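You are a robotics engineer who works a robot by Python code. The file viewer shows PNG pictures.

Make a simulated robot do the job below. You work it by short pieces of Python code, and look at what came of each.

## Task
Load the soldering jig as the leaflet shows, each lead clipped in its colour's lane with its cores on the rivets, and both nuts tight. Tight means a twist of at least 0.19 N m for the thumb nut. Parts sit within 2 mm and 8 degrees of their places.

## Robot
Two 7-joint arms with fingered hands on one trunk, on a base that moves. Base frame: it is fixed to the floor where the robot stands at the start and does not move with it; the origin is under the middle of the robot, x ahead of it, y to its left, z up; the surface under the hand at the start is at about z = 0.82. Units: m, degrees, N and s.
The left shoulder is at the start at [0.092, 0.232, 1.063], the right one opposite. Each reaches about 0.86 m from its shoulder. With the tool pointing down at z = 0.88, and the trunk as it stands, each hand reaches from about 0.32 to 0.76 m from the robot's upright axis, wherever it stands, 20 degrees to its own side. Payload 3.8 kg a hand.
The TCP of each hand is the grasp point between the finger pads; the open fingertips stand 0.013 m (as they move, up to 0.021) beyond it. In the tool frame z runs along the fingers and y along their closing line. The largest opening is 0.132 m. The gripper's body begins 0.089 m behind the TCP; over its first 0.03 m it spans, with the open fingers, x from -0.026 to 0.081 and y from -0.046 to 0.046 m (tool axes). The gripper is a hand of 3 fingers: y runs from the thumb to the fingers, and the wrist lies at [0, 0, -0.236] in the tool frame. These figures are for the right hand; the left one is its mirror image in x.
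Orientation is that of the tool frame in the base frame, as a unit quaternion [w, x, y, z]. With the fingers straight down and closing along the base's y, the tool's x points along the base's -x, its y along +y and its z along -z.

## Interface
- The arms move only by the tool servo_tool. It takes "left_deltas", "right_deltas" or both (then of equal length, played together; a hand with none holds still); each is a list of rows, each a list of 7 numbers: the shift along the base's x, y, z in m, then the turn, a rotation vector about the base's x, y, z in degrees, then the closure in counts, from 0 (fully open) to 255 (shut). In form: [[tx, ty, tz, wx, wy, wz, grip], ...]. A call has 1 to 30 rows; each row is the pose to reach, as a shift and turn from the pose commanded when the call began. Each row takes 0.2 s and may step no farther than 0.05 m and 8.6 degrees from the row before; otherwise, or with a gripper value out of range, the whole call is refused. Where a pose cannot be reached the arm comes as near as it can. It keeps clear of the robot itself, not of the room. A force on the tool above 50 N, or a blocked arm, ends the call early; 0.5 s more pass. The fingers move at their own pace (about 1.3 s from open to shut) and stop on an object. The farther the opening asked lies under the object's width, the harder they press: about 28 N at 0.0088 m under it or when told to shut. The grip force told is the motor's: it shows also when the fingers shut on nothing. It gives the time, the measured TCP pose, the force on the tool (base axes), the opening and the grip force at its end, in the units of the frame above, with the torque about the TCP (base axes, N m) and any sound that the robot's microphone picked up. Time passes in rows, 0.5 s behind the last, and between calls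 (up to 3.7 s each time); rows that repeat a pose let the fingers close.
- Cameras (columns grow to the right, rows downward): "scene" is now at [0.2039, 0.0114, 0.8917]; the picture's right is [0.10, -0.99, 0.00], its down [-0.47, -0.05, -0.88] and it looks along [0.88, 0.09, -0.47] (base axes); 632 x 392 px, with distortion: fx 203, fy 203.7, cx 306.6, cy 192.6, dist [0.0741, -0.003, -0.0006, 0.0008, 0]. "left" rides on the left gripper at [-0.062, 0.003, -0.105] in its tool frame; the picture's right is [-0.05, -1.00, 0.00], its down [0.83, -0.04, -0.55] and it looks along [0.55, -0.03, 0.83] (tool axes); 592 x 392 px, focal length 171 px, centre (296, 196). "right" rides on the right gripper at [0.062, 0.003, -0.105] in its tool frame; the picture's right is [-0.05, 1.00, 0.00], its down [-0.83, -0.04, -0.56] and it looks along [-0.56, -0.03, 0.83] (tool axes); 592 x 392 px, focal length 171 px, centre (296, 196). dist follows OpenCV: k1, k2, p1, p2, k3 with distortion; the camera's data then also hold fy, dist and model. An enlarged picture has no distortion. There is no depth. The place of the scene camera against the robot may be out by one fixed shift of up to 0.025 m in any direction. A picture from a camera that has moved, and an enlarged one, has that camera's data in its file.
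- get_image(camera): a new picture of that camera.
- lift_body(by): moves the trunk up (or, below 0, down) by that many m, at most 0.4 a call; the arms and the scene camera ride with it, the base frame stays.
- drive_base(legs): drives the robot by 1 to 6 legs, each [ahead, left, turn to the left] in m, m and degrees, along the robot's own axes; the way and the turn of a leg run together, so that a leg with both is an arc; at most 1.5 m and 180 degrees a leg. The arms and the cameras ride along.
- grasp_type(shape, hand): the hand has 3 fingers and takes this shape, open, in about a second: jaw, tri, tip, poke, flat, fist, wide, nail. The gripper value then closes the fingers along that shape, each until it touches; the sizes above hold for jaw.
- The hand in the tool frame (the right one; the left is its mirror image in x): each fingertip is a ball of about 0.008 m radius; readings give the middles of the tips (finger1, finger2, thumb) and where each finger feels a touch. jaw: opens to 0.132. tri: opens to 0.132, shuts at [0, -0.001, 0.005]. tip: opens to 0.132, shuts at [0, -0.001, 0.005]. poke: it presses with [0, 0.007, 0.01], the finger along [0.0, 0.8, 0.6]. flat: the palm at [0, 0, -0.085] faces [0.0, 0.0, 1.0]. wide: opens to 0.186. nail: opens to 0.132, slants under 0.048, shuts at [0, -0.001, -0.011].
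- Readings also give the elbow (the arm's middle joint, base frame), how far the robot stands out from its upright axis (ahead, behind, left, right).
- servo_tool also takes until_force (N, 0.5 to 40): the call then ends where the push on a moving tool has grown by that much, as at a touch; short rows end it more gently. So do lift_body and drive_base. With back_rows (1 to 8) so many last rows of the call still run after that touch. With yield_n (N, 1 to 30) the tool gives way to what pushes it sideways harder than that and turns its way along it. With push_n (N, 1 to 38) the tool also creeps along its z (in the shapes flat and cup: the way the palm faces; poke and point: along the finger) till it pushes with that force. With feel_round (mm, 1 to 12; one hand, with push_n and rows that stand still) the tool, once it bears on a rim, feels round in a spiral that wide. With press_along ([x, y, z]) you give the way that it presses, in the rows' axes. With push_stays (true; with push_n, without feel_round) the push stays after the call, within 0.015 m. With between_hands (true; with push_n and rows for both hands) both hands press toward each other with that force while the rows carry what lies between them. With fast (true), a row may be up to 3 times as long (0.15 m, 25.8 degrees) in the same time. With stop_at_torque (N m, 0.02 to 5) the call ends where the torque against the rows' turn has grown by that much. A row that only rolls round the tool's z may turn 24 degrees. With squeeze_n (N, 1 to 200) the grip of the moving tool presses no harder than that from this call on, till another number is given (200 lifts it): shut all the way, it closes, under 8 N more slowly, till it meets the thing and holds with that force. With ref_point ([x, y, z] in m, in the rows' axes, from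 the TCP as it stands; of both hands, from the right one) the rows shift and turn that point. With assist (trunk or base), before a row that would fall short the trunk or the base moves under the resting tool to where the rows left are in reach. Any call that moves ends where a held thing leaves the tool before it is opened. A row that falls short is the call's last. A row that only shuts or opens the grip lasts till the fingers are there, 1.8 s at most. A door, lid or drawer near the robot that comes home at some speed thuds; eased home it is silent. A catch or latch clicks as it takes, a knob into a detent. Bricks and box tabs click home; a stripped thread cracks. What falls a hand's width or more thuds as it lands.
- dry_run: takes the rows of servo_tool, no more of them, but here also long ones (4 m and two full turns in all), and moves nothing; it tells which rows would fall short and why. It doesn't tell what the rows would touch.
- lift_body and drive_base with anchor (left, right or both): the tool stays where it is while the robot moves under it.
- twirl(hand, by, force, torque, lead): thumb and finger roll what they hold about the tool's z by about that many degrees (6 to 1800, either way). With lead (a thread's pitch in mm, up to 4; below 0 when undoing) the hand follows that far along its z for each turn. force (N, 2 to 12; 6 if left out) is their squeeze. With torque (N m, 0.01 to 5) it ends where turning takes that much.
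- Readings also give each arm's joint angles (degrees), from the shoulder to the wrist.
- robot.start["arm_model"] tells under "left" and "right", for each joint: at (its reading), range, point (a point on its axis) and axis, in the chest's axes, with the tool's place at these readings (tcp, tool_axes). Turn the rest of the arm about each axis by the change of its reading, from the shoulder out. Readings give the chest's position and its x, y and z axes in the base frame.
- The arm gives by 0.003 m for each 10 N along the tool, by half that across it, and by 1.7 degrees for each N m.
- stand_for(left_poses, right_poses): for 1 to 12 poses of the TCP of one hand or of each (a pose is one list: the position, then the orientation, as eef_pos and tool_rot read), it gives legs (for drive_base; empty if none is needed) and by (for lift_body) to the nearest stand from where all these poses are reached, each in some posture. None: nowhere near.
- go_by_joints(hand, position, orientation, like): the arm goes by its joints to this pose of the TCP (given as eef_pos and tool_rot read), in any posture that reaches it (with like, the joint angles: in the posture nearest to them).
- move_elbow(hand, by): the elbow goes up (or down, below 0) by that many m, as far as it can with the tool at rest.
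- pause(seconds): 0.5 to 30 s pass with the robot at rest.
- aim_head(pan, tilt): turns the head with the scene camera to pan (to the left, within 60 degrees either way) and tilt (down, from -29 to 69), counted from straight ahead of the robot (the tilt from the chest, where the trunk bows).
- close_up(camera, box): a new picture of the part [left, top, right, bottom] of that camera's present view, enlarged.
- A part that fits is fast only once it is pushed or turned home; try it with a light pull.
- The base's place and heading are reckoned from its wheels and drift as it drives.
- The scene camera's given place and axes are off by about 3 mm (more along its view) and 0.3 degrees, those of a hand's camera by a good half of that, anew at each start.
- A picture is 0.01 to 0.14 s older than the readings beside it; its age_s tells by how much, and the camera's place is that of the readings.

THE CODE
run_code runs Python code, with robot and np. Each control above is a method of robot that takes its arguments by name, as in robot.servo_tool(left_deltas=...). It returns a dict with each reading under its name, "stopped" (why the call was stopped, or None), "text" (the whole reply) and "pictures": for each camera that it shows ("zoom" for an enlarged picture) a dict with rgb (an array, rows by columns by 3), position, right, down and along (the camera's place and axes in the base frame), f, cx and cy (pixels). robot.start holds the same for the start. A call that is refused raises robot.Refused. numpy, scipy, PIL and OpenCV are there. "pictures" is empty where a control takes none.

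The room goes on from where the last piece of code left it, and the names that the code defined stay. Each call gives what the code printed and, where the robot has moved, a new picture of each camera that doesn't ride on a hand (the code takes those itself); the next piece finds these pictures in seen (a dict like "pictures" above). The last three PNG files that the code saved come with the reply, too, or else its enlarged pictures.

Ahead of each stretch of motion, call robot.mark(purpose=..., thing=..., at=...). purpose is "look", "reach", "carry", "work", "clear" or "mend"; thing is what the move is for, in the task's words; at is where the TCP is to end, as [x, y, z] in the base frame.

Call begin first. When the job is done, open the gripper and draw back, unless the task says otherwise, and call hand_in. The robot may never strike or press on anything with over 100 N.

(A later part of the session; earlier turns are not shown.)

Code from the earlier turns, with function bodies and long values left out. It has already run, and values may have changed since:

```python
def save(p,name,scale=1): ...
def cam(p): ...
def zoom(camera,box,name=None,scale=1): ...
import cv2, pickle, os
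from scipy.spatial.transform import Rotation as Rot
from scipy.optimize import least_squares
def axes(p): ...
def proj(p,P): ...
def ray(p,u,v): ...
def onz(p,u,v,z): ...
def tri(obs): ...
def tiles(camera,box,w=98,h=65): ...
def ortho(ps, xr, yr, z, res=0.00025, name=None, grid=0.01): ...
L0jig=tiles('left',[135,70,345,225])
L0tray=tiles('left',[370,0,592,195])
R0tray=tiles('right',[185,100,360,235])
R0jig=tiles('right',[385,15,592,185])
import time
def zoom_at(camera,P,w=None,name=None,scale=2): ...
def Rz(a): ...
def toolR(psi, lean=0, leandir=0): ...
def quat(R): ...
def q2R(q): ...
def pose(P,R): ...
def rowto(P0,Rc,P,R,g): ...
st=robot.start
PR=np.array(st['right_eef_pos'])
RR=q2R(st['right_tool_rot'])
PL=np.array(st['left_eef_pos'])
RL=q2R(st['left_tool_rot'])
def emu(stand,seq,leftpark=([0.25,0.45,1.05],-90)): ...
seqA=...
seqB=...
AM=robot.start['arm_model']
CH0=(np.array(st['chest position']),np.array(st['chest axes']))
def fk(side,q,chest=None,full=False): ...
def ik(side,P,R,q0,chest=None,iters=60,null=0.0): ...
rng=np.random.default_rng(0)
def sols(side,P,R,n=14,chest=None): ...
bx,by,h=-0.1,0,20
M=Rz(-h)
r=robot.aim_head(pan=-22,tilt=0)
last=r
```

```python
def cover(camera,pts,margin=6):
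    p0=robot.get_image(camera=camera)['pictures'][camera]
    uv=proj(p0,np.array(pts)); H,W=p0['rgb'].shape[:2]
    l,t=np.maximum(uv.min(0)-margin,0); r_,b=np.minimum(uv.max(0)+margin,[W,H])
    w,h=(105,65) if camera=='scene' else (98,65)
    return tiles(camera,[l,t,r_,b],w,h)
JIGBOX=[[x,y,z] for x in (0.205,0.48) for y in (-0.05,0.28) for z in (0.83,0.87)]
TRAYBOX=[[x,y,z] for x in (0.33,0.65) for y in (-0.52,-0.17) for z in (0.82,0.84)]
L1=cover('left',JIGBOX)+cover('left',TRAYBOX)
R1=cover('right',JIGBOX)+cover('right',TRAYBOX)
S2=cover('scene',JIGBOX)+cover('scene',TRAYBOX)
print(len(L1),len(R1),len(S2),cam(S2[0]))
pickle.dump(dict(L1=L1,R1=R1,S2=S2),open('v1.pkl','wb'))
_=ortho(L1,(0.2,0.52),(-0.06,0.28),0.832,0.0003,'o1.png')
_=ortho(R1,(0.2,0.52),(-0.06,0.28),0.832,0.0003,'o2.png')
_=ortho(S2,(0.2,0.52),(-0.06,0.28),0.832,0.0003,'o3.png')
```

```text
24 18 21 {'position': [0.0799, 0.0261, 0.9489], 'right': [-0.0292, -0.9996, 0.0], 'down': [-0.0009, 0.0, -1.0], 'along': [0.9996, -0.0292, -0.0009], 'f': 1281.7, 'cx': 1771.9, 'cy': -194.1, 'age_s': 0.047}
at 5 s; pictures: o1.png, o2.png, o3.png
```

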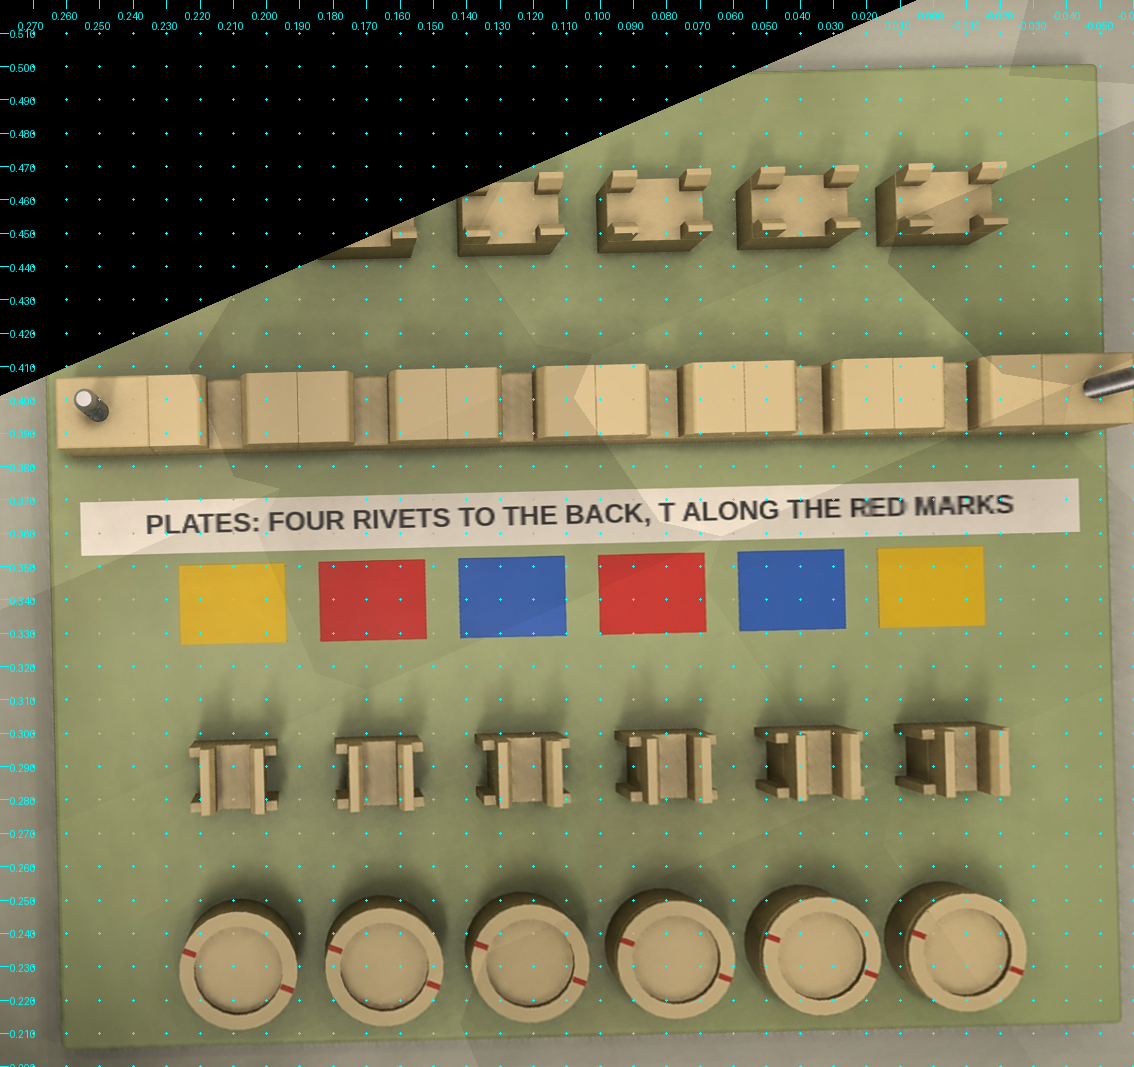

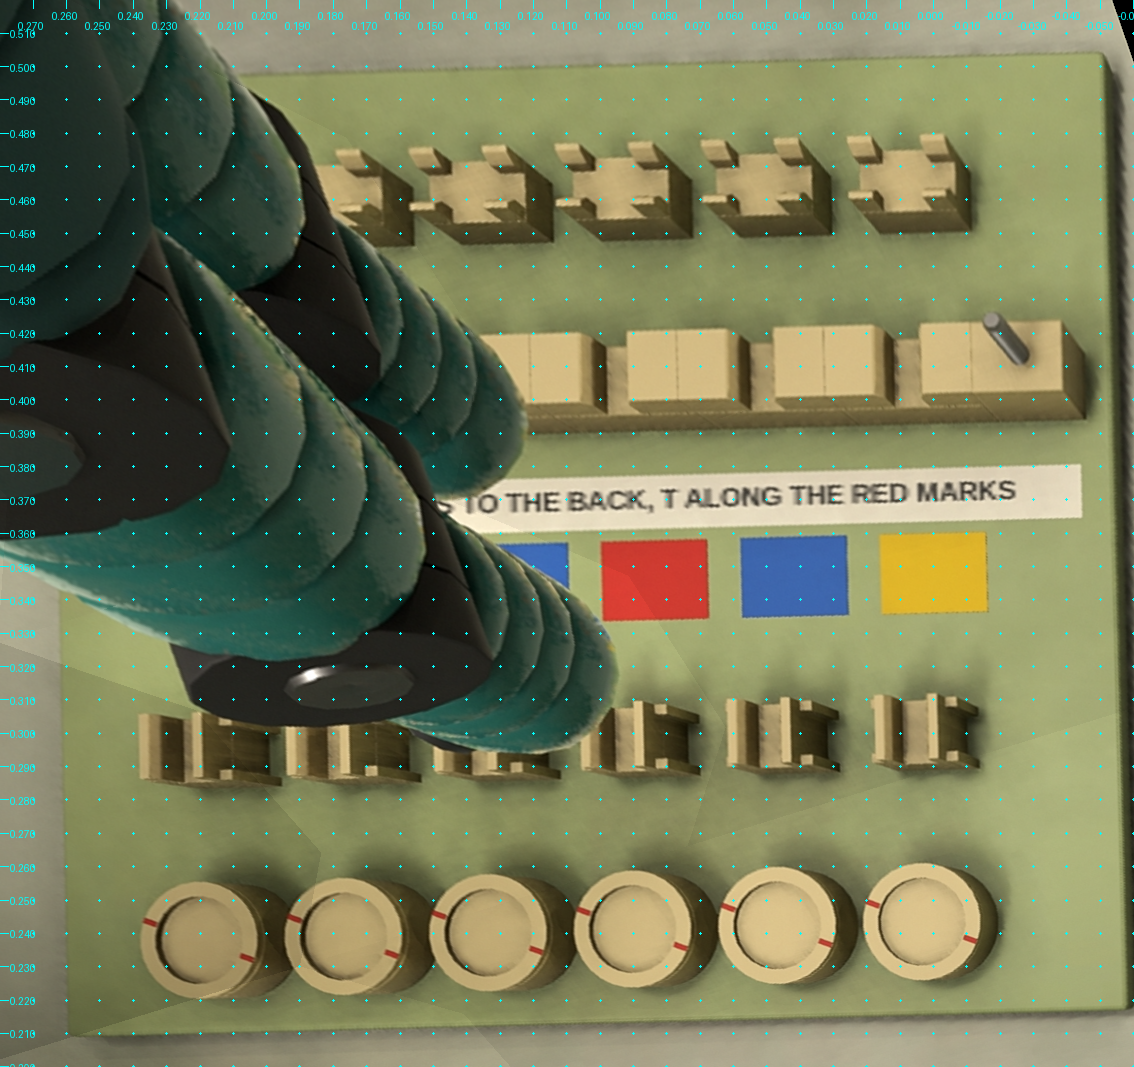

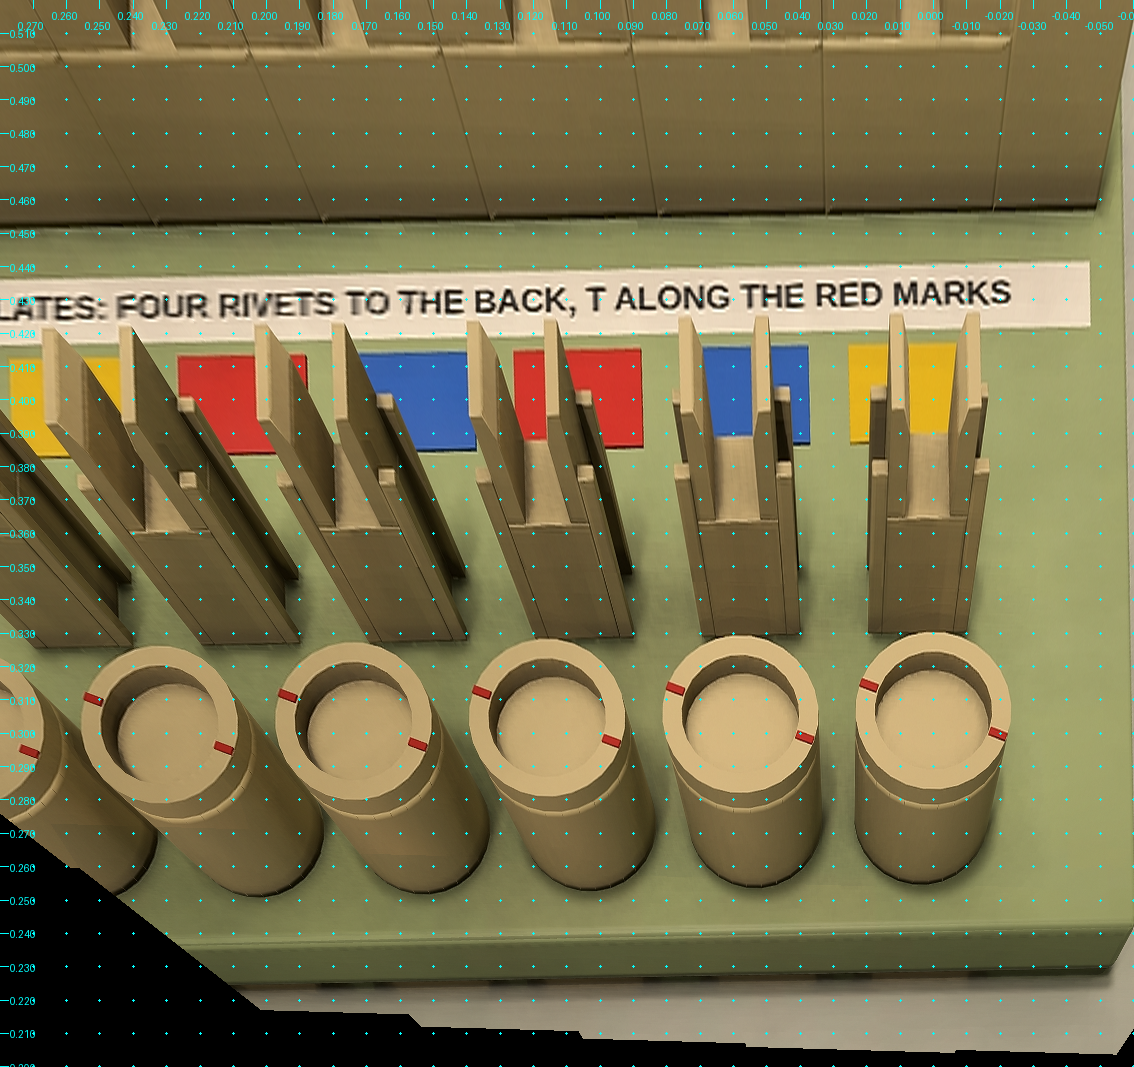

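```python
from scipy import ndimage as ndi
CORR={'left':np.zeros(6),'right':np.zeros(6),'scene':np.array([0,0.019,0,0,0,0.])}  # shift (camera axes, m), turn (rad)
EP0=np.zeros(3)  # frame before the drive -> present frame (x,y,yaw)
def orthonorm(A):
    U,_,Vt=np.linalg.svd(A); return U@Vt
def corrpose(pos,A,c,ep=None):
    pos=np.asarray(pos)+c[:3]@A; A=Rot.from_rotvec(c[3:]).as_matrix().T@A
    if ep is not None:
        M=Rz(np.degrees(ep[2])); pos=M@pos+[ep[0],ep[1],0]; A=A@M.T
    return pos,A
def fix(ps,camera,epoch=1):
    if isinstance(ps,dict): return fix([ps],camera,epoch)[0]
    out=[]
    for p in ps:
        pos,A=corrpose(p['position'],orthonorm(axes(p)),CORR[camera],EP0 if epoch==0 else None)
        q=dict(p); q.update(position=pos,right=A[0],down=A[1],along=A[2]); out.append(q)
    return out
def patch(ps,P,half,res):
    xr=(P[0]-half,P[0]+half); yr=(P[1]-half,P[1]+half)
    use=[]
    for p in ps:
        h,w=p['rgb'].shape[:2]
        c=np.array([[x,y,P[2]] for x in xr for y in yr])
        if ((c-p['position'])@p['along']).min()<=0: continue
        uv=proj(p,c)
        if uv[:,0].max()<0 or uv[:,0].min()>w or uv[:,1].max()<0 or uv[:,1].min()>h: continue
        if uv.min()>1 and uv[:,0].max()<w-1 and uv[:,1].max()<h-1: use=[p]; break
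        use.append(p)
    if not use: return None,None
    im=ortho(use,xr,yr,P[2],res)
    return im,(lambda r,c: np.array([xr[1]-r*res,yr[1]-c*res,P[2]]))
def cmask(im,kind):
    f=cv2.GaussianBlur(im.astype(np.float32),(0,0),1.0)+1; R,G,B=f[...,0],f[...,1],f[...,2]
    if kind in('red','mark'): s=(R-G)/(R+G)
    elif kind=='blue': s=(B-R)/(B+R)
    elif kind=='yellow': s=(R-B)/(R+B)
    elif kind=='rivet': s=(R-B)
    return s
AREA={'red':768,'blue':768,'yellow':768,'mark':8.5,'rivet':10}
def detect(ps,P,kind,search=0.004,dbg=False):
    big=kind in('red','blue','yellow')
    half=(0.017 if big else 0.003)+search; res=0.00015 if big else 0.00006
    im,back=patch(ps,P,half,res)
    if im is None: return None
    s=cmask(im,kind); valid=im.sum(2)>0
    if valid.mean()<0.5: return None
    n=s.shape[0]
    if big:
        hi=np.median(s[n//2-20:n//2+20,n//2-20:n//2+20]); lo=np.percentile(s[valid],12)
        if hi-lo<0.2: return None
    else:
        hi=np.percentile(s[valid],98.5); lo=np.median(s[valid])
        if hi-lo<(0.15 if kind=='mark' else 25): return None
    m=(s>(hi+lo)/2)&valid
    if kind=='rivet': m=ndi.binary_closing(m,iterations=6)
    lab,k=ndi.label(m); best=None
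    edge=~ndi.binary_erosion(valid,iterations=3)
    for i in range(1,k+1):
        c=lab==i; a=c.sum()*res*res*1e6
        if not ((0.9 if big else 0.55)*AREA[kind]<a<(1.1 if big else 1.7)*AREA[kind]): continue
        if (c&edge).any(): continue
        r_,c_=ndi.center_of_mass(c); X=back(r_,c_); d=np.linalg.norm(X-P)
        if d<search and (best is None or d<best[0]): best=(d,X,a)
    return None if best is None else best[1]
LM={};KIND={}
COL=['yellow','red','blue','red','blue','yellow']
for i in range(6):
    LM['p%d'%i]=np.array([0.3405+0.00105*i,0.2100-0.042*i,0.832]);KIND['p%d'%i]=COL[i]
    c=np.array([0.2355+0.00105*i,0.2075-0.042*i,0.848])
    for s,n in((1,'a'),(-1,'b')):
        LM['m%d%s'%(i,n)]=c+s*0.0152*np.array([0.35,0.937,0]);KIND['m%d%s'%(i,n)]='mark'
VIEWS={}
def addview(name,ps,camera,epoch=1,names=None,search=0.004,quiet=False):
    f=fix(ps,camera,epoch); obs={}
    for n in (names if names is not None else LM):
        X=detect(f,LM[n],KIND[n],search)
        if X is not None:
            d=axes(f[0])@(X-f[0]['position']); obs[n]=d/np.linalg.norm(d)
    VIEWS[name]=dict(cam=camera,epoch=epoch,pos=np.array(ps[0]['position']),A=orthonorm(axes(ps[0])),obs=obs,ps=ps)
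    if not quiet: print(name,len(obs),list(obs))
EP0=np.array([0.0,-0.003,0])
addview('L0',L0jig+L0tray,'left',0,search=0.007); addview('R0',R0jig+R0tray,'right',0,search=0.007)
addview('L1',L1,'left',search=0.006); addview('R1',R1,'right',search=0.006)
_=ortho(fix(S2,'scene'),(0.2,0.42),(-0.06,0.28),0.848,0.0003,'o3.png')
_=ortho(fix(R1,'right'),(0.39,0.66),(-0.32,-0.16),0.825,0.00025,'o2.png')
```

```text
L0 15 ['m0b', 'p1', 'm1a', 'm1b', 'p2', 'm2a', 'p3', 'm3a', 'm3b', 'p4', 'm4a', 'm4b', 'p5', 'm5a', 'm5b']
R0 17 ['p0', 'm0b', 'p1', 'm1a', 'm1b', 'p2', 'm2a', 'm2b', 'p3', 'm3a', 'm3b', 'p4', 'm4a', 'm4b', 'p5', 'm5a', 'm5b']
L1 18 ['p0', 'm0a', 'm0b', 'p1', 'm1a', 'm1b', 'p2', 'm2a', 'm2b', 'p3', 'm3a', 'm3b', 'p4', 'm4a', 'm4b', 'p5', 'm5a', 'm5b']
R1 14 ['m0b', 'm1a', 'm1b', 'm2a', 'm2b', 'p3', 'm3a', 'm3b', 'p4', 'm4a', 'm4b', 'p5', 'm5a', 'm5b']
at 5 s; pictures: o3.png, o2.png
```

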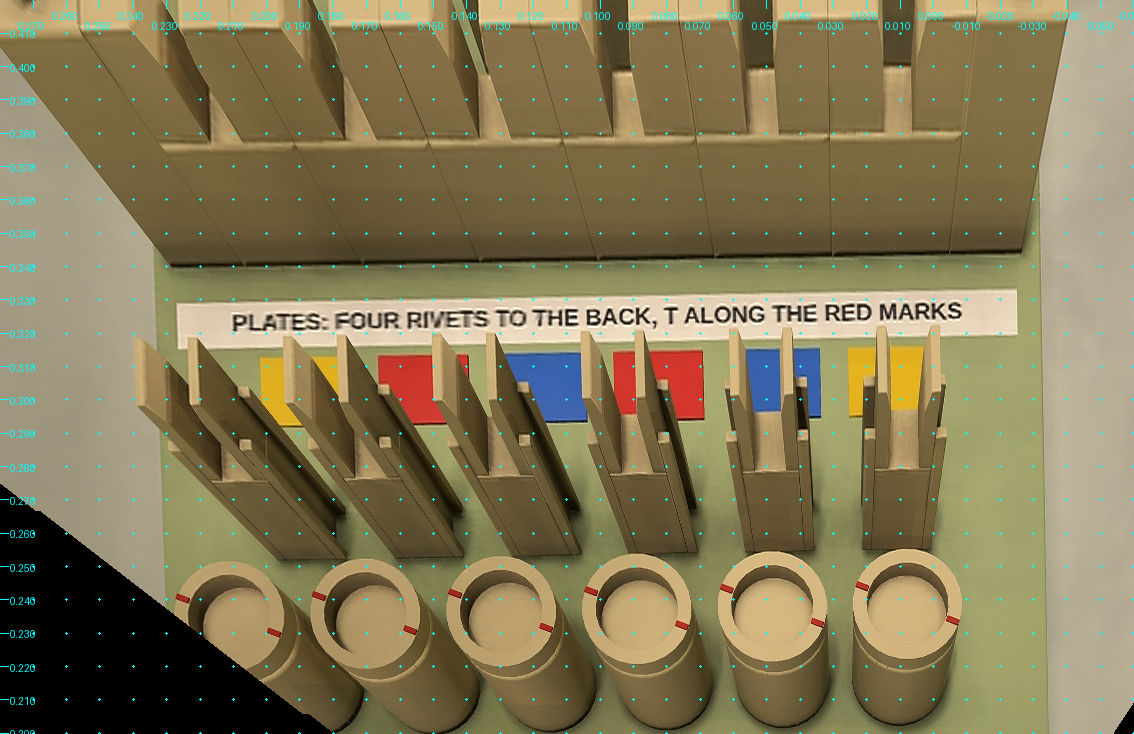

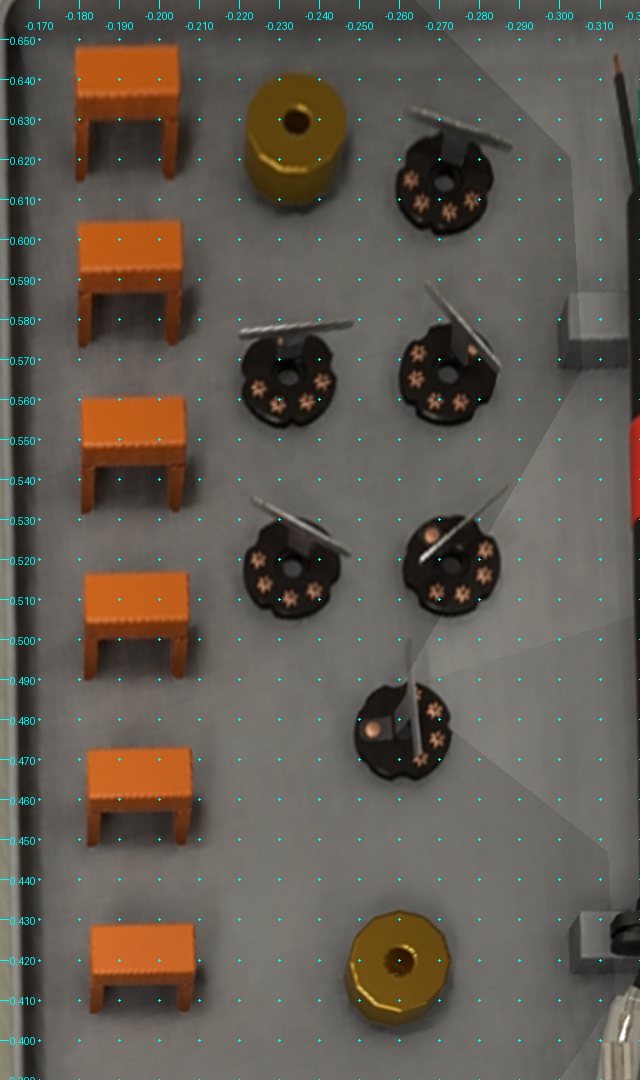

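```python
riv={'A':[(415,693),(435,710),(437,739),(421,758)],'B':[(258,559),(265,583),(290,598),(314,590)][::-1],'C':[(438,592),(463,594),(484,574),(486,550)][::-1],
'D':[(259,388),(278,405),(307,401),(323,382)][::-1],'E':[(418,353),(417,379),(435,401),(460,402)][::-1],'F':[(411,179),(421,202),(449,211),(472,201)][::-1]}
for k,v in riv.items():
    for j,(u,w) in enumerate(v):
        LM['r%s%d'%(k,j)]=np.array([0.66-w*0.00025,-0.16-u*0.00025,0.825]);KIND['r%s%d'%(k,j)]='rivet'
RN=[n for n in LM if n[0]=='r']
def addobs(name,names,search,shift=(0,0,0)):
    V=VIEWS[name]; f=fix(V['ps'],V['cam'],V['epoch'])
    for n in names:
        X=detect(f,LM[n]+shift,KIND[n],search)
        if X is not None:
            d=axes(f[0])@(X-f[0]['position']); V['obs'][n]=d/np.linalg.norm(d)
        else: V['obs'].pop(n,None)
    print(name,len(V['obs']))
addobs('R1',RN,0.002); addobs('R0',RN,0.0025,(-0.0015,0,0)); addobs('L0',RN,0.0025,(-0.0055,0,0))
CORR['scene']=np.array([0.005,0.016,0,0,0,0.])
addview('S2',S2,'scene',names=[n for n in LM if n[0]=='m'],search=0.007)
POSE_S=0.00025; POSE_R=np.radians(0.04)
def BA(verbose=True,views=None):
    global EP0
    vs=[v for v in (views or VIEWS) if VIEWS[v]['obs']]
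    cnt={}
    for v in vs:
        for n in VIEWS[v]['obs']: cnt[n]=cnt.get(n,0)+1
    ns=[n for n in cnt if cnt[n]>=2]; idx={n:i for i,n in enumerate(ns)}
    cams=['left','right','scene']
    x0=np.r_[np.concatenate([CORR[c] for c in cams]),EP0,np.zeros(6*len(vs)),np.concatenate([LM[n] for n in ns])]
    D=[(np.array([idx[n] for n in VIEWS[v]['obs'] if n in idx],int),np.array([VIEWS[v]['obs'][n] for n in VIEWS[v]['obs'] if n in idx]).reshape(-1,3)) for v in vs]
    def res(x,parts=False):
        X=x[21+6*len(vs):].reshape(-1,3); out=[]
        for k,v in enumerate(vs):
            V=VIEWS[v]; c=x[6*cams.index(V['cam']):][:6]+x[21+6*k:][:6]
            pos,A=corrpose(V['pos'],V['A'],c,x[18:21] if V['epoch']==0 else None)
            q=(X[D[k][0]]-pos)@A.T; e=np.cross(q,D[k][1]); rn=np.linalg.norm(q,axis=1)[:,None]
            out.append(e if parts else (e/(0.00006+0.0002*rn)).ravel())
        if parts: return out
        for i,c in enumerate(cams):
            out.append(x[6*i:6*i+3]/(0.0017 if i<2 else 0.02)); out.append(x[6*i+3:6*i+6]/np.radians(0.17 if i<2 else 0.3))
        out.append(x[18:21]/[0.01,0.01,0.02])
        pv=x[21:21+6*len(vs)].reshape(-1,6); out.append((pv/([POSE_S]*3+[POSE_R]*3)).ravel())
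        return np.concatenate(out)
    s=least_squares(res,x0,loss='soft_l1',f_scale=2.0,x_scale=1e-3)
    x=s.x
    for i,c in enumerate(cams): CORR[c]=x[6*i:6*i+6].copy()
    EP0=x[18:21].copy()
    for n in ns: LM[n]=x[21+6*len(vs)+3*idx[n]:][:3].copy()
    cov=np.linalg.inv(s.jac.T@s.jac); sd=np.sqrt(np.diag(cov))
    if verbose:
        for i,c in enumerate(cams): print(c,np.round(CORR[c][:3]*1e3,2),np.round(np.degrees(CORR[c][3:]),3),'sd',np.round(sd[6*i:6*i+3]*1e3,2),np.round(np.degrees(sd[6*i+3:6*i+6]),3))
        print('ep0',np.round(EP0*[1e3,1e3,57.3],2))
        for k,(v,e) in enumerate(zip(vs,res(x,True))):
            en=np.linalg.norm(e,axis=1)*1e3
            print(v,len(e),'med %.2f max %.2f'%(np.median(en),en.max()) if len(e) else '',np.round(x[21+6*k:][:3]*1e3,2),np.round(np.degrees(x[21+6*k+3:][:3]),3))
BA()
for n in LM: print(n,np.round(LM[n],4),end='; ')
```

```text
R1 37
R0 41
L0 35
S2 6 ['m3a', 'm3b', 'm4a', 'm4b', 'm5a', 'm5b']
left [ 1.63 -1.37 -0.81] [ 0.017  0.178 -0.01 ] sd [1.74 1.61 1.36] [0.105 0.103 0.11 ]
right [ 1.51 -1.32 -1.06] [-0.181 -0.099 -0.027] sd [1.77 1.45 1.46] [0.107 0.096 0.109]
scene [10.74 17.37 -1.16] [ 0.097 -0.235  0.033] sd [1.72 2.53 2.14] [0.29  0.237 0.168]
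ep0 [ 1.1  -0.79 -0.06]
L0 35 med 0.03 max 0.13 [ 0.08 -0.    0.16] [-0.003  0.016 -0.022]
R0 41 med 0.05 max 0.15 [ 0.09 -0.03  0.2 ] [-0.034 -0.027  0.018]
L1 17 med 0.04 max 0.19 [-0.05 -0.03 -0.19] [ 0.004 -0.007  0.022]
R1 37 med 0.04 max 0.17 [-0.06  0.01 -0.23] [ 0.023  0.021 -0.02 ]
S2 6 med 0.04 max 0.08 [ 0.  0. -0.] [ 0.002 -0.004  0.001]
p0 [0.3417 0.2087 0.8335]; m0a [0.2408 0.2217 0.848 ]; m0b [0.2317 0.1921 0.8475]; p1 [0.3427 0.167  0.8337]; m1a [0.2431 0.1783 0.8478]; m1b [0.2328 0.1503 0.8476]; p2 [0.3438 0.1252 0.8337]; m2a [0.2442 0.1366 0.8479]; m2b [0.2339 0.1085 0.8477]; p3 [0.3449 0.0835 0.8338]; m3a [0.2453 0.0948 0.8479]; m3b [0.235  0.0669 0.8478]; p4 [0.346  0.0417 0.8338]; m4a [0.2463 0.0531 0.8478]; m4b [0.236  0.0251 0.8478]; p5 [ 0.347  -0.      0.8338]; m5a [0.2474 0.0114 0.8478]; m5b [ 0.2371 -0.0165  0.8476]; rA0 [ 0.4836 -0.2622  0.8294]; rA1 [ 0.4794 -0.2671  0.8298]; rA2 [ 0.4726 -0.2678  0.8291]; rA3 [ 0.4676 -0.2637  0.8294]; rB0 [ 0.5093 -0.2374  0.8293]; rB1 [ 0.5074 -0.2314  0.8293]; rB2 [ 0.511  -0.2251  0.8293]; rB3 [ 0.517  -0.2235  0.8292]; rC0 [ 0.5193 -0.2798  0.8296]; rC1 [ 0.5128 -0.2794  0.8299]; rC2 [ 0.5081 -0.2741  0.8299]; rC3 [ 0.509  -0.2678  0.8294]; rD0 [ 0.5613 -0.2394  0.8293]; rD1 [ 0.5564 -0.2356  0.8292]; rD2 [ 0.5556 -0.2283  0.8293]; rD3 [ 0.5597 -0.2236  0.8292]; rE0 [ 0.5563 -0.2737  0.8293]; rE1 [ 0.5566 -0.2674  0.8293]; rE2 [ 0.5621 -0.2627  0.8293]; rE3 [ 0.5683 -0.2633  0.8293]; rF0 [ 0.6065 -0.2766  0.8293]; rF1 [ 0.6036 -0.2709  0.8293]; rF2 [ 0.606  -0.2641  0.8293]; rF3 [ 0.6116 -0.2615  0.8294];
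at 5 s; pictures: none, as the robot has not moved
```

```python
addobs('S2',[n for n in LM if n[0]=='m'],0.003)
pr=robot.get_image(camera='right')['pictures']['right']
print('table right edge',onz(pr,62,0,0.82),onz(pr,136,227,0.82),'leaflet foot',onz(pr,284,211,0.82),onz(pr,388,231,0.82))
ps_=fix(robot.get_image(camera='scene')['pictures']['scene'],'scene')
for uv in [(198,138),(342,140),(355,228),(167,240)]:
    print('leaflet',uv,tri([(ps_,*uv),(pr,*{(342,140):(262,345),(355,228):(284,211)}.get(uv,(284,211)))])[0] if uv in[(355,228)] else ray(ps_,*uv))
def plate_fit(pts):
    # pts: four star rivets, in order; returns centre and heading of the back direction
    best=None
    for sg in (1,-1):
        def f(x):
            a=np.radians(x[2]+sg*np.array([-x[4],-x[5],x[5],x[4]]))
            return np.r_[((np.c_[x[0]+x[3]*np.cos(a),x[1]+x[3]*np.sin(a)]-pts[:,:2]).ravel()*1e3),(x[3]-RIVR)*1e4*RW,(x[4]-RIVA[0])*RW,(x[5]-RIVA[1])*RW]
        m=pts.mean(0); d=(pts[1]+pts[2]-pts[0]-pts[3])[:2]; h=np.degrees(np.arctan2(d[1],d[0]))
        s=least_squares(f,[*(m[:2]-0.0055*d/np.linalg.norm(d)),h,RIVR,*RIVA],x_scale=[1e-3,1e-3,1,1e-3,1,1])
        if best is None or s.cost<best.cost: best=s
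    return best.x
RIVR=0.0084;RIVA=(70,25);RW=0.001
for k in 'ABCDEF': print(k,np.round(plate_fit(np.array([LM['r%s%d'%(k,j)] for j in range(4)])),4))
CH=(np.array(last['chest position']),np.array(last['chest axes']))
Pt=np.array([0.476,-0.27,0.96]);Rt=toolR(174,13,-96)
qB,e=ik('right',Pt,Rt,[112,85,-85,90,-80,75,-60],CH); print(np.round(qB),e)
q0=np.array(last['right_joint angles'])
for s in np.linspace(0,1,9):
    p,R_,pts,_=fk('right',q0+(qB-q0)*s,CH,True); print(round(s,2),np.round(p,3),np.round(R_[:,2],2),'elbow',np.round(pts[3],2),'wrist',np.round(pts[5],2))
```

```text
S2 12
table right edge [ 0.23898545 -0.57485048  0.82      ] [ 0.77082608 -0.56148477  0.82      ] leaflet foot [ 0.56008442 -0.11080926  0.82      ] [0.53955467 0.24643554 0.82      ]
leaflet (198, 138) [0.87430727 0.42919047 0.22667673]
leaflet (342, 140) [ 0.95074274 -0.18933737  0.24543759]
leaflet (355, 228) [ 0.53940182 -0.1107247   0.84965549]
leaflet (167, 240) [ 0.83192457  0.5237147  -0.18336966]
A [ 4.75300e-01 -2.59400e-01 -8.46809e+01  8.80000e-03  6.63540e+01
  2.31053e+01]
B [ 5.160000e-01 -2.320000e-01  1.510249e+02  8.600000e-03  6.771580e+01
  2.484800e+01]
C [ 5.163000e-01 -2.719000e-01 -1.396029e+02  8.400000e-03  6.968400e+01
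  2.511760e+01]
D [ 5.637000e-01 -2.311000e-01 -1.739708e+02  8.600000e-03  6.811780e+01
  2.526150e+01]
E [ 5.644000e-01 -2.709000e-01  1.310356e+02  8.600000e-03  6.798160e+01
  2.490150e+01]
F [ 6.121000e-01 -2.701000e-01  1.612634e+02  8.600000e-03  6.781670e+01
  2.492790e+01]
[118. 110. -80.  94. -64.  90. -51.] 2.94815108641794e-16
0.0 [ 0.29  -0.155  1.126] [ 0.  0. -1.] elbow [ 0.14 -0.4   1.27] wrist [ 0.29 -0.16  1.36]
0.12 [ 0.32  -0.186  1.123] [ 0.03  0.08 -1.  ] elbow [ 0.13 -0.42  1.25] wrist [ 0.31 -0.2   1.36]
0.25 [ 0.348 -0.215  1.112] [ 0.06  0.15 -0.99] elbow [ 0.13 -0.44  1.23] wrist [ 0.34 -0.25  1.35]
0.38 [ 0.374 -0.239  1.094] [ 0.07  0.2  -0.98] elbow [ 0.14 -0.45  1.21] wrist [ 0.36 -0.29  1.33]
0.5 [ 0.398 -0.257  1.071] [ 0.07  0.25 -0.97] elbow [ 0.15 -0.46  1.19] wrist [ 0.38 -0.32  1.3 ]
0.62 [ 0.421 -0.268  1.043] [ 0.06  0.27 -0.96] elbow [ 0.16 -0.47  1.17] wrist [ 0.41 -0.33  1.27]
0.75 [ 0.441 -0.272  1.014] [ 0.05  0.28 -0.96] elbow [ 0.17 -0.47  1.16] wrist [ 0.43 -0.34  1.24]
0.88 [ 0.459 -0.272  0.985] [ 0.03  0.26 -0.96] elbow [ 0.19 -0.46  1.15] wrist [ 0.45 -0.33  1.21]
1.0 [ 0.476 -0.27   0.96 ] [ 0.02  0.22 -0.97] elbow [ 0.21 -0.46  1.14] wrist [ 0.47 -0.32  1.19]
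at 5 s; pictures: none, as the robot has not moved
```

```python
CMD={h:[np.array(last[h+'_eef_pos']),q2R(last[h+'_tool_rot']),0] for h in('left','right')}
def meas(r,h): return np.array(r[h+'_eef_pos']),q2R(r[h+'_tool_rot'])
def slerp(Ra,Rb,s): return Rot.from_rotvec(s*Rot.from_matrix(Rb@Ra.T).as_rotvec()).as_matrix()@Ra
def ang(Ra,Rb): return np.degrees(Rot.from_matrix(Rb@Ra.T).magnitude())
def sm(s): s=np.clip(s,0,1); return s*s*(3-2*s)
def yawof(R): return np.degrees(np.arctan2(-R[0,1],R[1,1]))
def rpath(Ra,Rb,dpsi=None):
    if dpsi is None: return lambda s: slerp(Ra,Rb,s)
    Rm=Rz(-dpsi)@Rb
    return lambda s: Rz(dpsi*s)@slerp(Ra,Rm,s)
def arc(h,P,R,g=None,up0=0.0,up1=0.0,dpsi=None,v=0.042,w=8.2,start=None,ends=(0.25,0.25),rs=(0.0,1.0),gs=(0.0,0.8)):
    # smooth way (Bezier with upright ends) from the commanded pose to P,R; returns key list
    P0,Ra,g0=start or CMD[h]; P=np.asarray(P,float); g=g0 if g is None else g
    B=[P0,P0+[0,0,up0],P+[0,0,up1],P] if (up0 or up1) else [P0,P0+(P-P0)/3,P0+(P-P0)*2/3,P]
    s=np.linspace(0,1,401)[:,None]
    X=(1-s)**3*B[0]+3*(1-s)**2*s*B[1]+3*(1-s)*s*s*B[2]+s**3*B[3]
    dl=np.linalg.norm(np.diff(X,axis=0),axis=1); L=np.r_[0,np.cumsum(dl)]; u=L/L[-1] if L[-1]>1e-6 else s[:,0]
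    f=rpath(Ra,R,dpsi); ur=np.clip((u-rs[0])/(rs[1]-rs[0]),0,1); Rs=[f(t) for t in ur]
    da=np.array([ang(Rs[i],Rs[i+1]) for i in range(400)])
    c=np.r_[0,np.cumsum(np.maximum(np.maximum(dl/v,da/w),1e-6))]; T=c[-1]
    steps=[]; e0=[ends[0],0.6] if ends[0] else []; e1=[0.6,ends[1]] if ends[1] else []
    k=max(0,int(np.ceil(T-sum(e0)-sum(e1)))); steps=np.array(e0+[1]*k+e1 or [1.],float); tt=np.cumsum(steps)/steps.sum()*T
    out=[]
    for t in tt:
        i=np.interp(t,c,np.arange(401)); uu=np.interp(i,np.arange(401),u)
        out.append((np.array([np.interp(i,np.arange(401),X[:,j]) for j in range(3)]),f(np.clip((uu-rs[0])/(rs[1]-rs[0]),0,1)),g0+(g-g0)*np.clip((uu-gs[0])/(gs[1]-gs[0]),0,1)))
    out[-1]=(P,R,g); return out
def line(h,P,R=None,g=None,step=0.008,start=None,n=None):
    P0,Ra,g0=start or CMD[h]; P=np.asarray(P,float); R=Ra if R is None else R; g=g0 if g is None else g
    n=n or max(1,int(np.ceil(max(np.linalg.norm(P-P0)/step,ang(Ra,R)/6)-1e-9)))
    return [(P0+(P-P0)*k/n,slerp(Ra,R,k/n),g0+(g-g0)*k/n) for k in range(1,n+1)]
def torows(h,keys): return [rowto(CMD[h][0],CMD[h][1],P,R,int(round(g))) for P,R,g in keys]
def brief(r,h='right'):
    P,R=meas(r,h); 
    print('t',r['time_s'],'stop:',r['stopped'],'| pos',P,'err mm',np.round((P-CMD[h][0])*1e3,1),'rot err',np.round(Rot.from_matrix(R@CMD[h][1].T).as_rotvec(degrees=True),1),'F',r[h+'_force'],'M',r[h+'_moment'],'w',r[h+'_grip_width'],'gf',r[h+'_grasp_force'])
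    print('   tips',r[h+'_fingertips'],'q',r[h+'_joint angles'])
    for ln in r['text'].split('\n'):
        k=ln.split(':')[0]
        if not any(k.endswith(e) for e in ('time_s','eef_pos','tool_rot','_force','_moment','grip_width','_shape','fingertips','joint angles','_elbow','(down, up)','heading','stands out','chest position','chest axes','tilt')): print('   >',ln)
def run(h,keys,quiet=False,**kw):
    global last
    while keys:
        part,keys=keys[:30],keys[30:]
        r=robot.servo_tool(**{h+'_deltas':torows(h,part)},**kw); last=r
        if r['stopped'] or 'push_n' in kw or 'yield_n' in kw:
            CMD[h]=[*meas(r,h),part[-1][2]]
            if r['stopped']: break
        else: CMD[h]=list(part[-1])
    if not quiet: brief(r,h)
    return r
def dry(h,keys):
    k=keys if len(keys)<=30 else keys[::2]+[keys[-1]]
    print(robot.dry_run(**{h+'_deltas':torows(h,k)})['text'].split('\n')[0])
keys=arc('left',[0.33,0.41,0.95],toolR(90,25,90),up0=0.01,up1=0.06); print(len(keys)); dry('left',keys)
robot.mark(purpose="clear", thing="left hand out of the way of the jig", at=[0.33,0.41,0.95])
r=run('left',keys)
robot.mark(purpose="reach", thing="plate 1", at=[0.4753,-0.2594,0.84])
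r=robot.grasp_type(shape='tip',hand='right'); brief(r)
Pt=np.array([0.477,-0.283,0.95]);Rt=toolR(-84.7-90+360,13,-84.7)
r=robot.go_by_joints(hand='right',position=Pt.tolist(),orientation=quat(Rt),like=[118,110,-80,94,-64,90,-60]); last=r
CMD['right']=[Pt,Rt,0]; brief(r); print(r['right_elbow'],r['chest position'])
for c in ('left','right'):
    p=robot.get_image(camera=c)['pictures'][c]; save(p,c+'.png',2); print(c,cam(p))
```

```text
12
every row is in reach
t 7.4 stop: None | pos [0.3291 0.4093 0.9506] err mm [-0.9 -0.7  0.6] rot err [0.1 0.1 0.1] F [0.6, -0.6, 0.0] M [0.03, 0.03, 0.0] w 0.132 gf 0.0
   tips [[-0.0124, 0.0743, 0.0043], [0.012, 0.0729, 0.0045], [-0.0007, -0.0751, 0.0043]] q [117.4, 73.7, -74.9, 76.2, -55.7, 92.3, 11.9]
   > left joints allow a turn about the tool's z of: [190.0, -170.0]
t 8.3 stop: None | pos [ 0.291  -0.1565  1.1271] err mm [0. 0. 0.] rot err [0. 0. 0.] F [1.3, -1.1, -0.7] M [0.0, 0.0, 0.01] w 0.1319 gf 0.0
   tips [[0.012, 0.0741, 0.0046], [-0.0116, 0.0736, 0.0046], [-0.0007, -0.0754, 0.0035]] q [39.4, 136.1, 25.3, 107.3, -36.1, 102.9, 131.6]
t 12.8 stop: None | pos [ 0.4789 -0.2825  0.9514] err mm [1.9 0.5 1.4] rot err [ 0.  -0.3  0.2] F [0.3, -0.1, 0.3] M [0.05, 0.02, -0.03] w 0.1319 gf 0.0
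   tips [[0.012, 0.0741, 0.0046], [-0.0116, 0.0736, 0.0046], [-0.0007, -0.0754, 0.0035]] q [93.7, 109.9, -57.5, 91.3, -61.8, 90.5, -65.5]
[0.21, -0.4547, 1.1413] [-0.0775, 0.0153, 1.0491]
left {'position': [0.3251, 0.5098, 1.0204], 'right': [0.9986, 0.0481, -0.021], 'down': [0.0431, -0.5207, 0.8527], 'along': [0.03, -0.8524, -0.522], 'f': 171.0, 'cx': 296.0, 'cy': 196.0, 'age_s': 0.027}
right {'position': [0.5413, -0.3049, 1.0526], 'right': [0.0424, -0.9732, -0.226], 'down': [-0.8213, -0.1627, 0.5468], 'along': [-0.569, 0.1623, -0.8062], 'f': 171.0, 'cx': 296.0, 'cy': 196.0, 'age_s': 0.024}
at 13 s; pictures: scene, left.png, right.png
```

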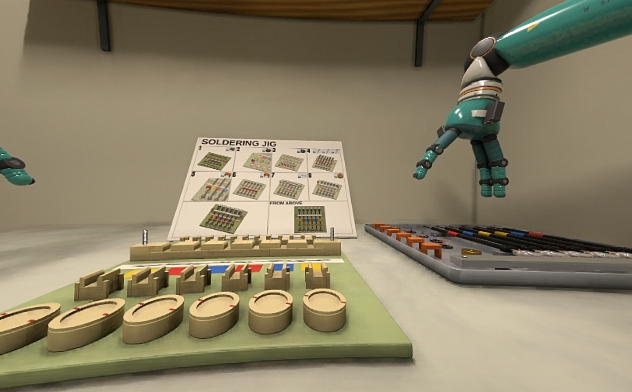

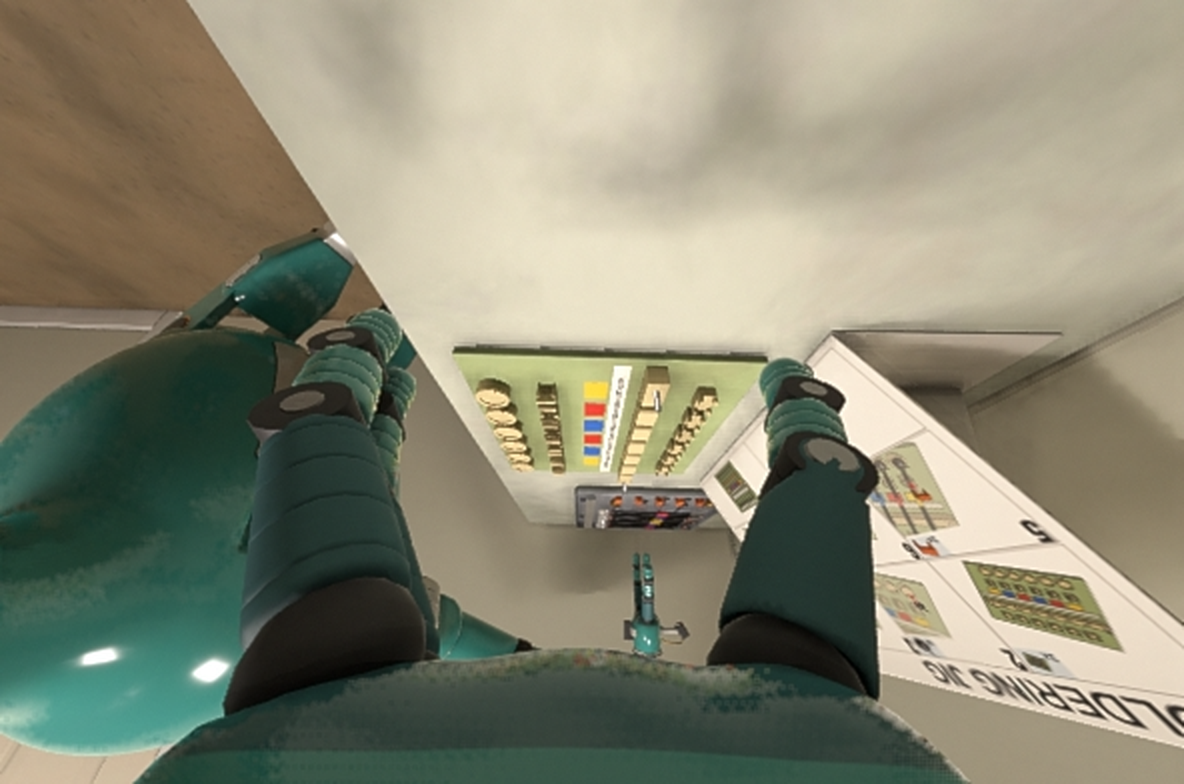

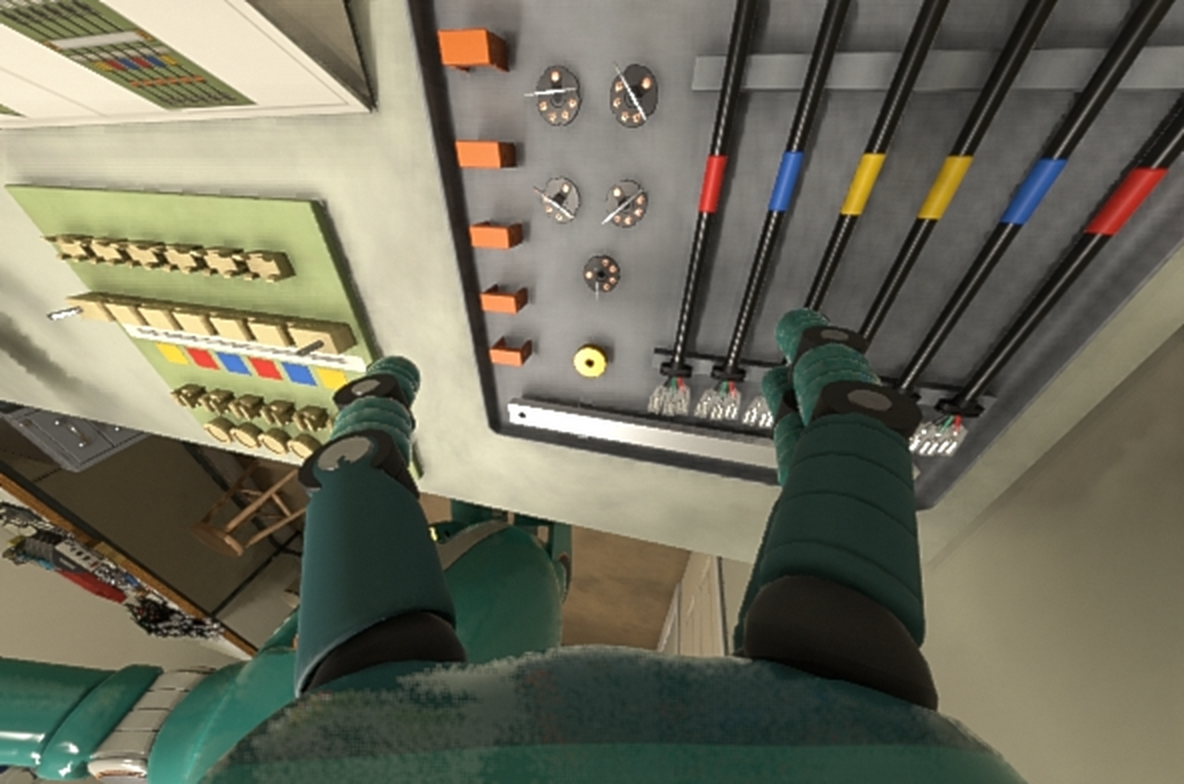

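```python
R2=cover('right',[[x,y,z] for x in (0.22,0.41) for y in (-0.05,0.26) for z in (0.83,0.87)])+cover('right',[[x,y,z] for x in (0.34,0.62) for y in (-0.51,-0.17) for z in (0.82,0.84)])
L2=cover('left',JIGBOX)
S3=cover('scene',JIGBOX)
addview('R2',R2,'right',search=0.004); addview('L2',L2,'left',search=0.005); addview('S3',S3,'scene',search=0.003)
BA()
for k in 'ABCDEF': print(k,np.round(plate_fit(np.array([LM['r%s%d'%(k,j)] for j in range(4)])),4),np.round(np.mean([LM['r%s%d'%(k,j)][2] for j in range(4)]),4))
for i in range(6): print(i,np.round((LM['m%da'%i]+LM['m%db'%i])/2,4),np.round(LM['p%d'%i],4))
_=ortho(fix(R2,'right'),(0.39,0.6),(-0.36,-0.16),0.829,0.0002,'o2.png')
```

```text
R2 4 ['rA2', 'rB0', 'rC1', 'rD0']
L2 18 ['p0', 'm0a', 'm0b', 'p1', 'm1a', 'm1b', 'p2', 'm2a', 'm2b', 'p3', 'm3a', 'm3b', 'p4', 'm4a', 'm4b', 'p5', 'm5a', 'rB3']
S3 12 ['m0a', 'm0b', 'm1a', 'm1b', 'm2a', 'm2b', 'm3a', 'm3b', 'm4a', 'm4b', 'm5a', 'm5b']
left [ 0.5  -1.   -1.22] [ 0.028  0.134 -0.002] sd [0.49 0.83 1.08] [0.048 0.057 0.055]
right [ 2.47 -1.24 -1.86] [-0.131 -0.118 -0.004] sd [0.37 0.76 1.24] [0.073 0.057 0.054]
scene [ 9.68 16.98 -1.94] [-0.017 -0.261 -0.083] sd [0.43 1.35 0.64] [0.252 0.089 0.074]
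ep0 [ 0.76 -1.11 -0.09]
L0 35 med 0.04 max 0.17 [ 0.11 -0.03  0.28] [-0.002  0.016 -0.009]
R0 41 med 0.06 max 0.43 [ 0.12 -0.08  0.38] [-0.048 -0.022  0.009]
L1 18 med 0.04 max 0.24 [-0.04 -0.06 -0.16] [ 0.007 -0.01   0.059]
R1 37 med 0.05 max 0.39 [-0.08 -0.01 -0.2 ] [0.028 0.009 0.001]
S2 12 med 0.02 max 0.07 [ 0.02 -0.02 -0.03] [ 0.001 -0.003  0.001]
R2 4 med 0.49 max 2.48 [ 0.01  0.06 -0.16] [ 0.008  0.006 -0.01 ]
L2 18 med 0.11 max 0.18 [-0.06  0.07 -0.13] [-0.004  0.002 -0.043]
S3 12 med 0.03 max 0.06 [-0.02  0.03  0.03] [-0.001 -0.001 -0.003]
A [ 4.74400e-01 -2.59400e-01 -8.48150e+01  8.60000e-03  6.83719e+01
  2.48953e+01] 0.8296
B [ 5.151000e-01 -2.315000e-01  1.511243e+02  8.400000e-03  6.859730e+01
  2.561880e+01] 0.8294
C [ 5.157000e-01 -2.714000e-01 -1.397277e+02  8.500000e-03  6.838310e+01
  2.398160e+01] 0.8298
D [ 5.63300e-01 -2.31000e-01 -1.74490e+02  8.80000e-03  6.64177e+01
  2.44317e+01] 0.8292
E [ 5.637000e-01 -2.707000e-01  1.309757e+02  8.600000e-03  6.797650e+01
  2.490080e+01] 0.8293
F [ 6.114000e-01 -2.699000e-01  1.611075e+02  8.600000e-03  6.793840e+01
  2.492250e+01] 0.8293
0 [0.2362 0.2073 0.8477] [0.3412 0.2098 0.8336]
1 [0.2373 0.1655 0.8477] [0.3422 0.168  0.8337]
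2 [0.2383 0.1237 0.8477] [0.3433 0.1262 0.8337]
3 [0.2394 0.0819 0.8477] [0.3443 0.0844 0.8337]
4 [0.2404 0.0401 0.8477] [0.3453 0.0426 0.8338]
5 [ 0.2415 -0.0016  0.8477] [3.464e-01 8.000e-04 8.338e-01]
at 13 s; pictures: o2.png
```

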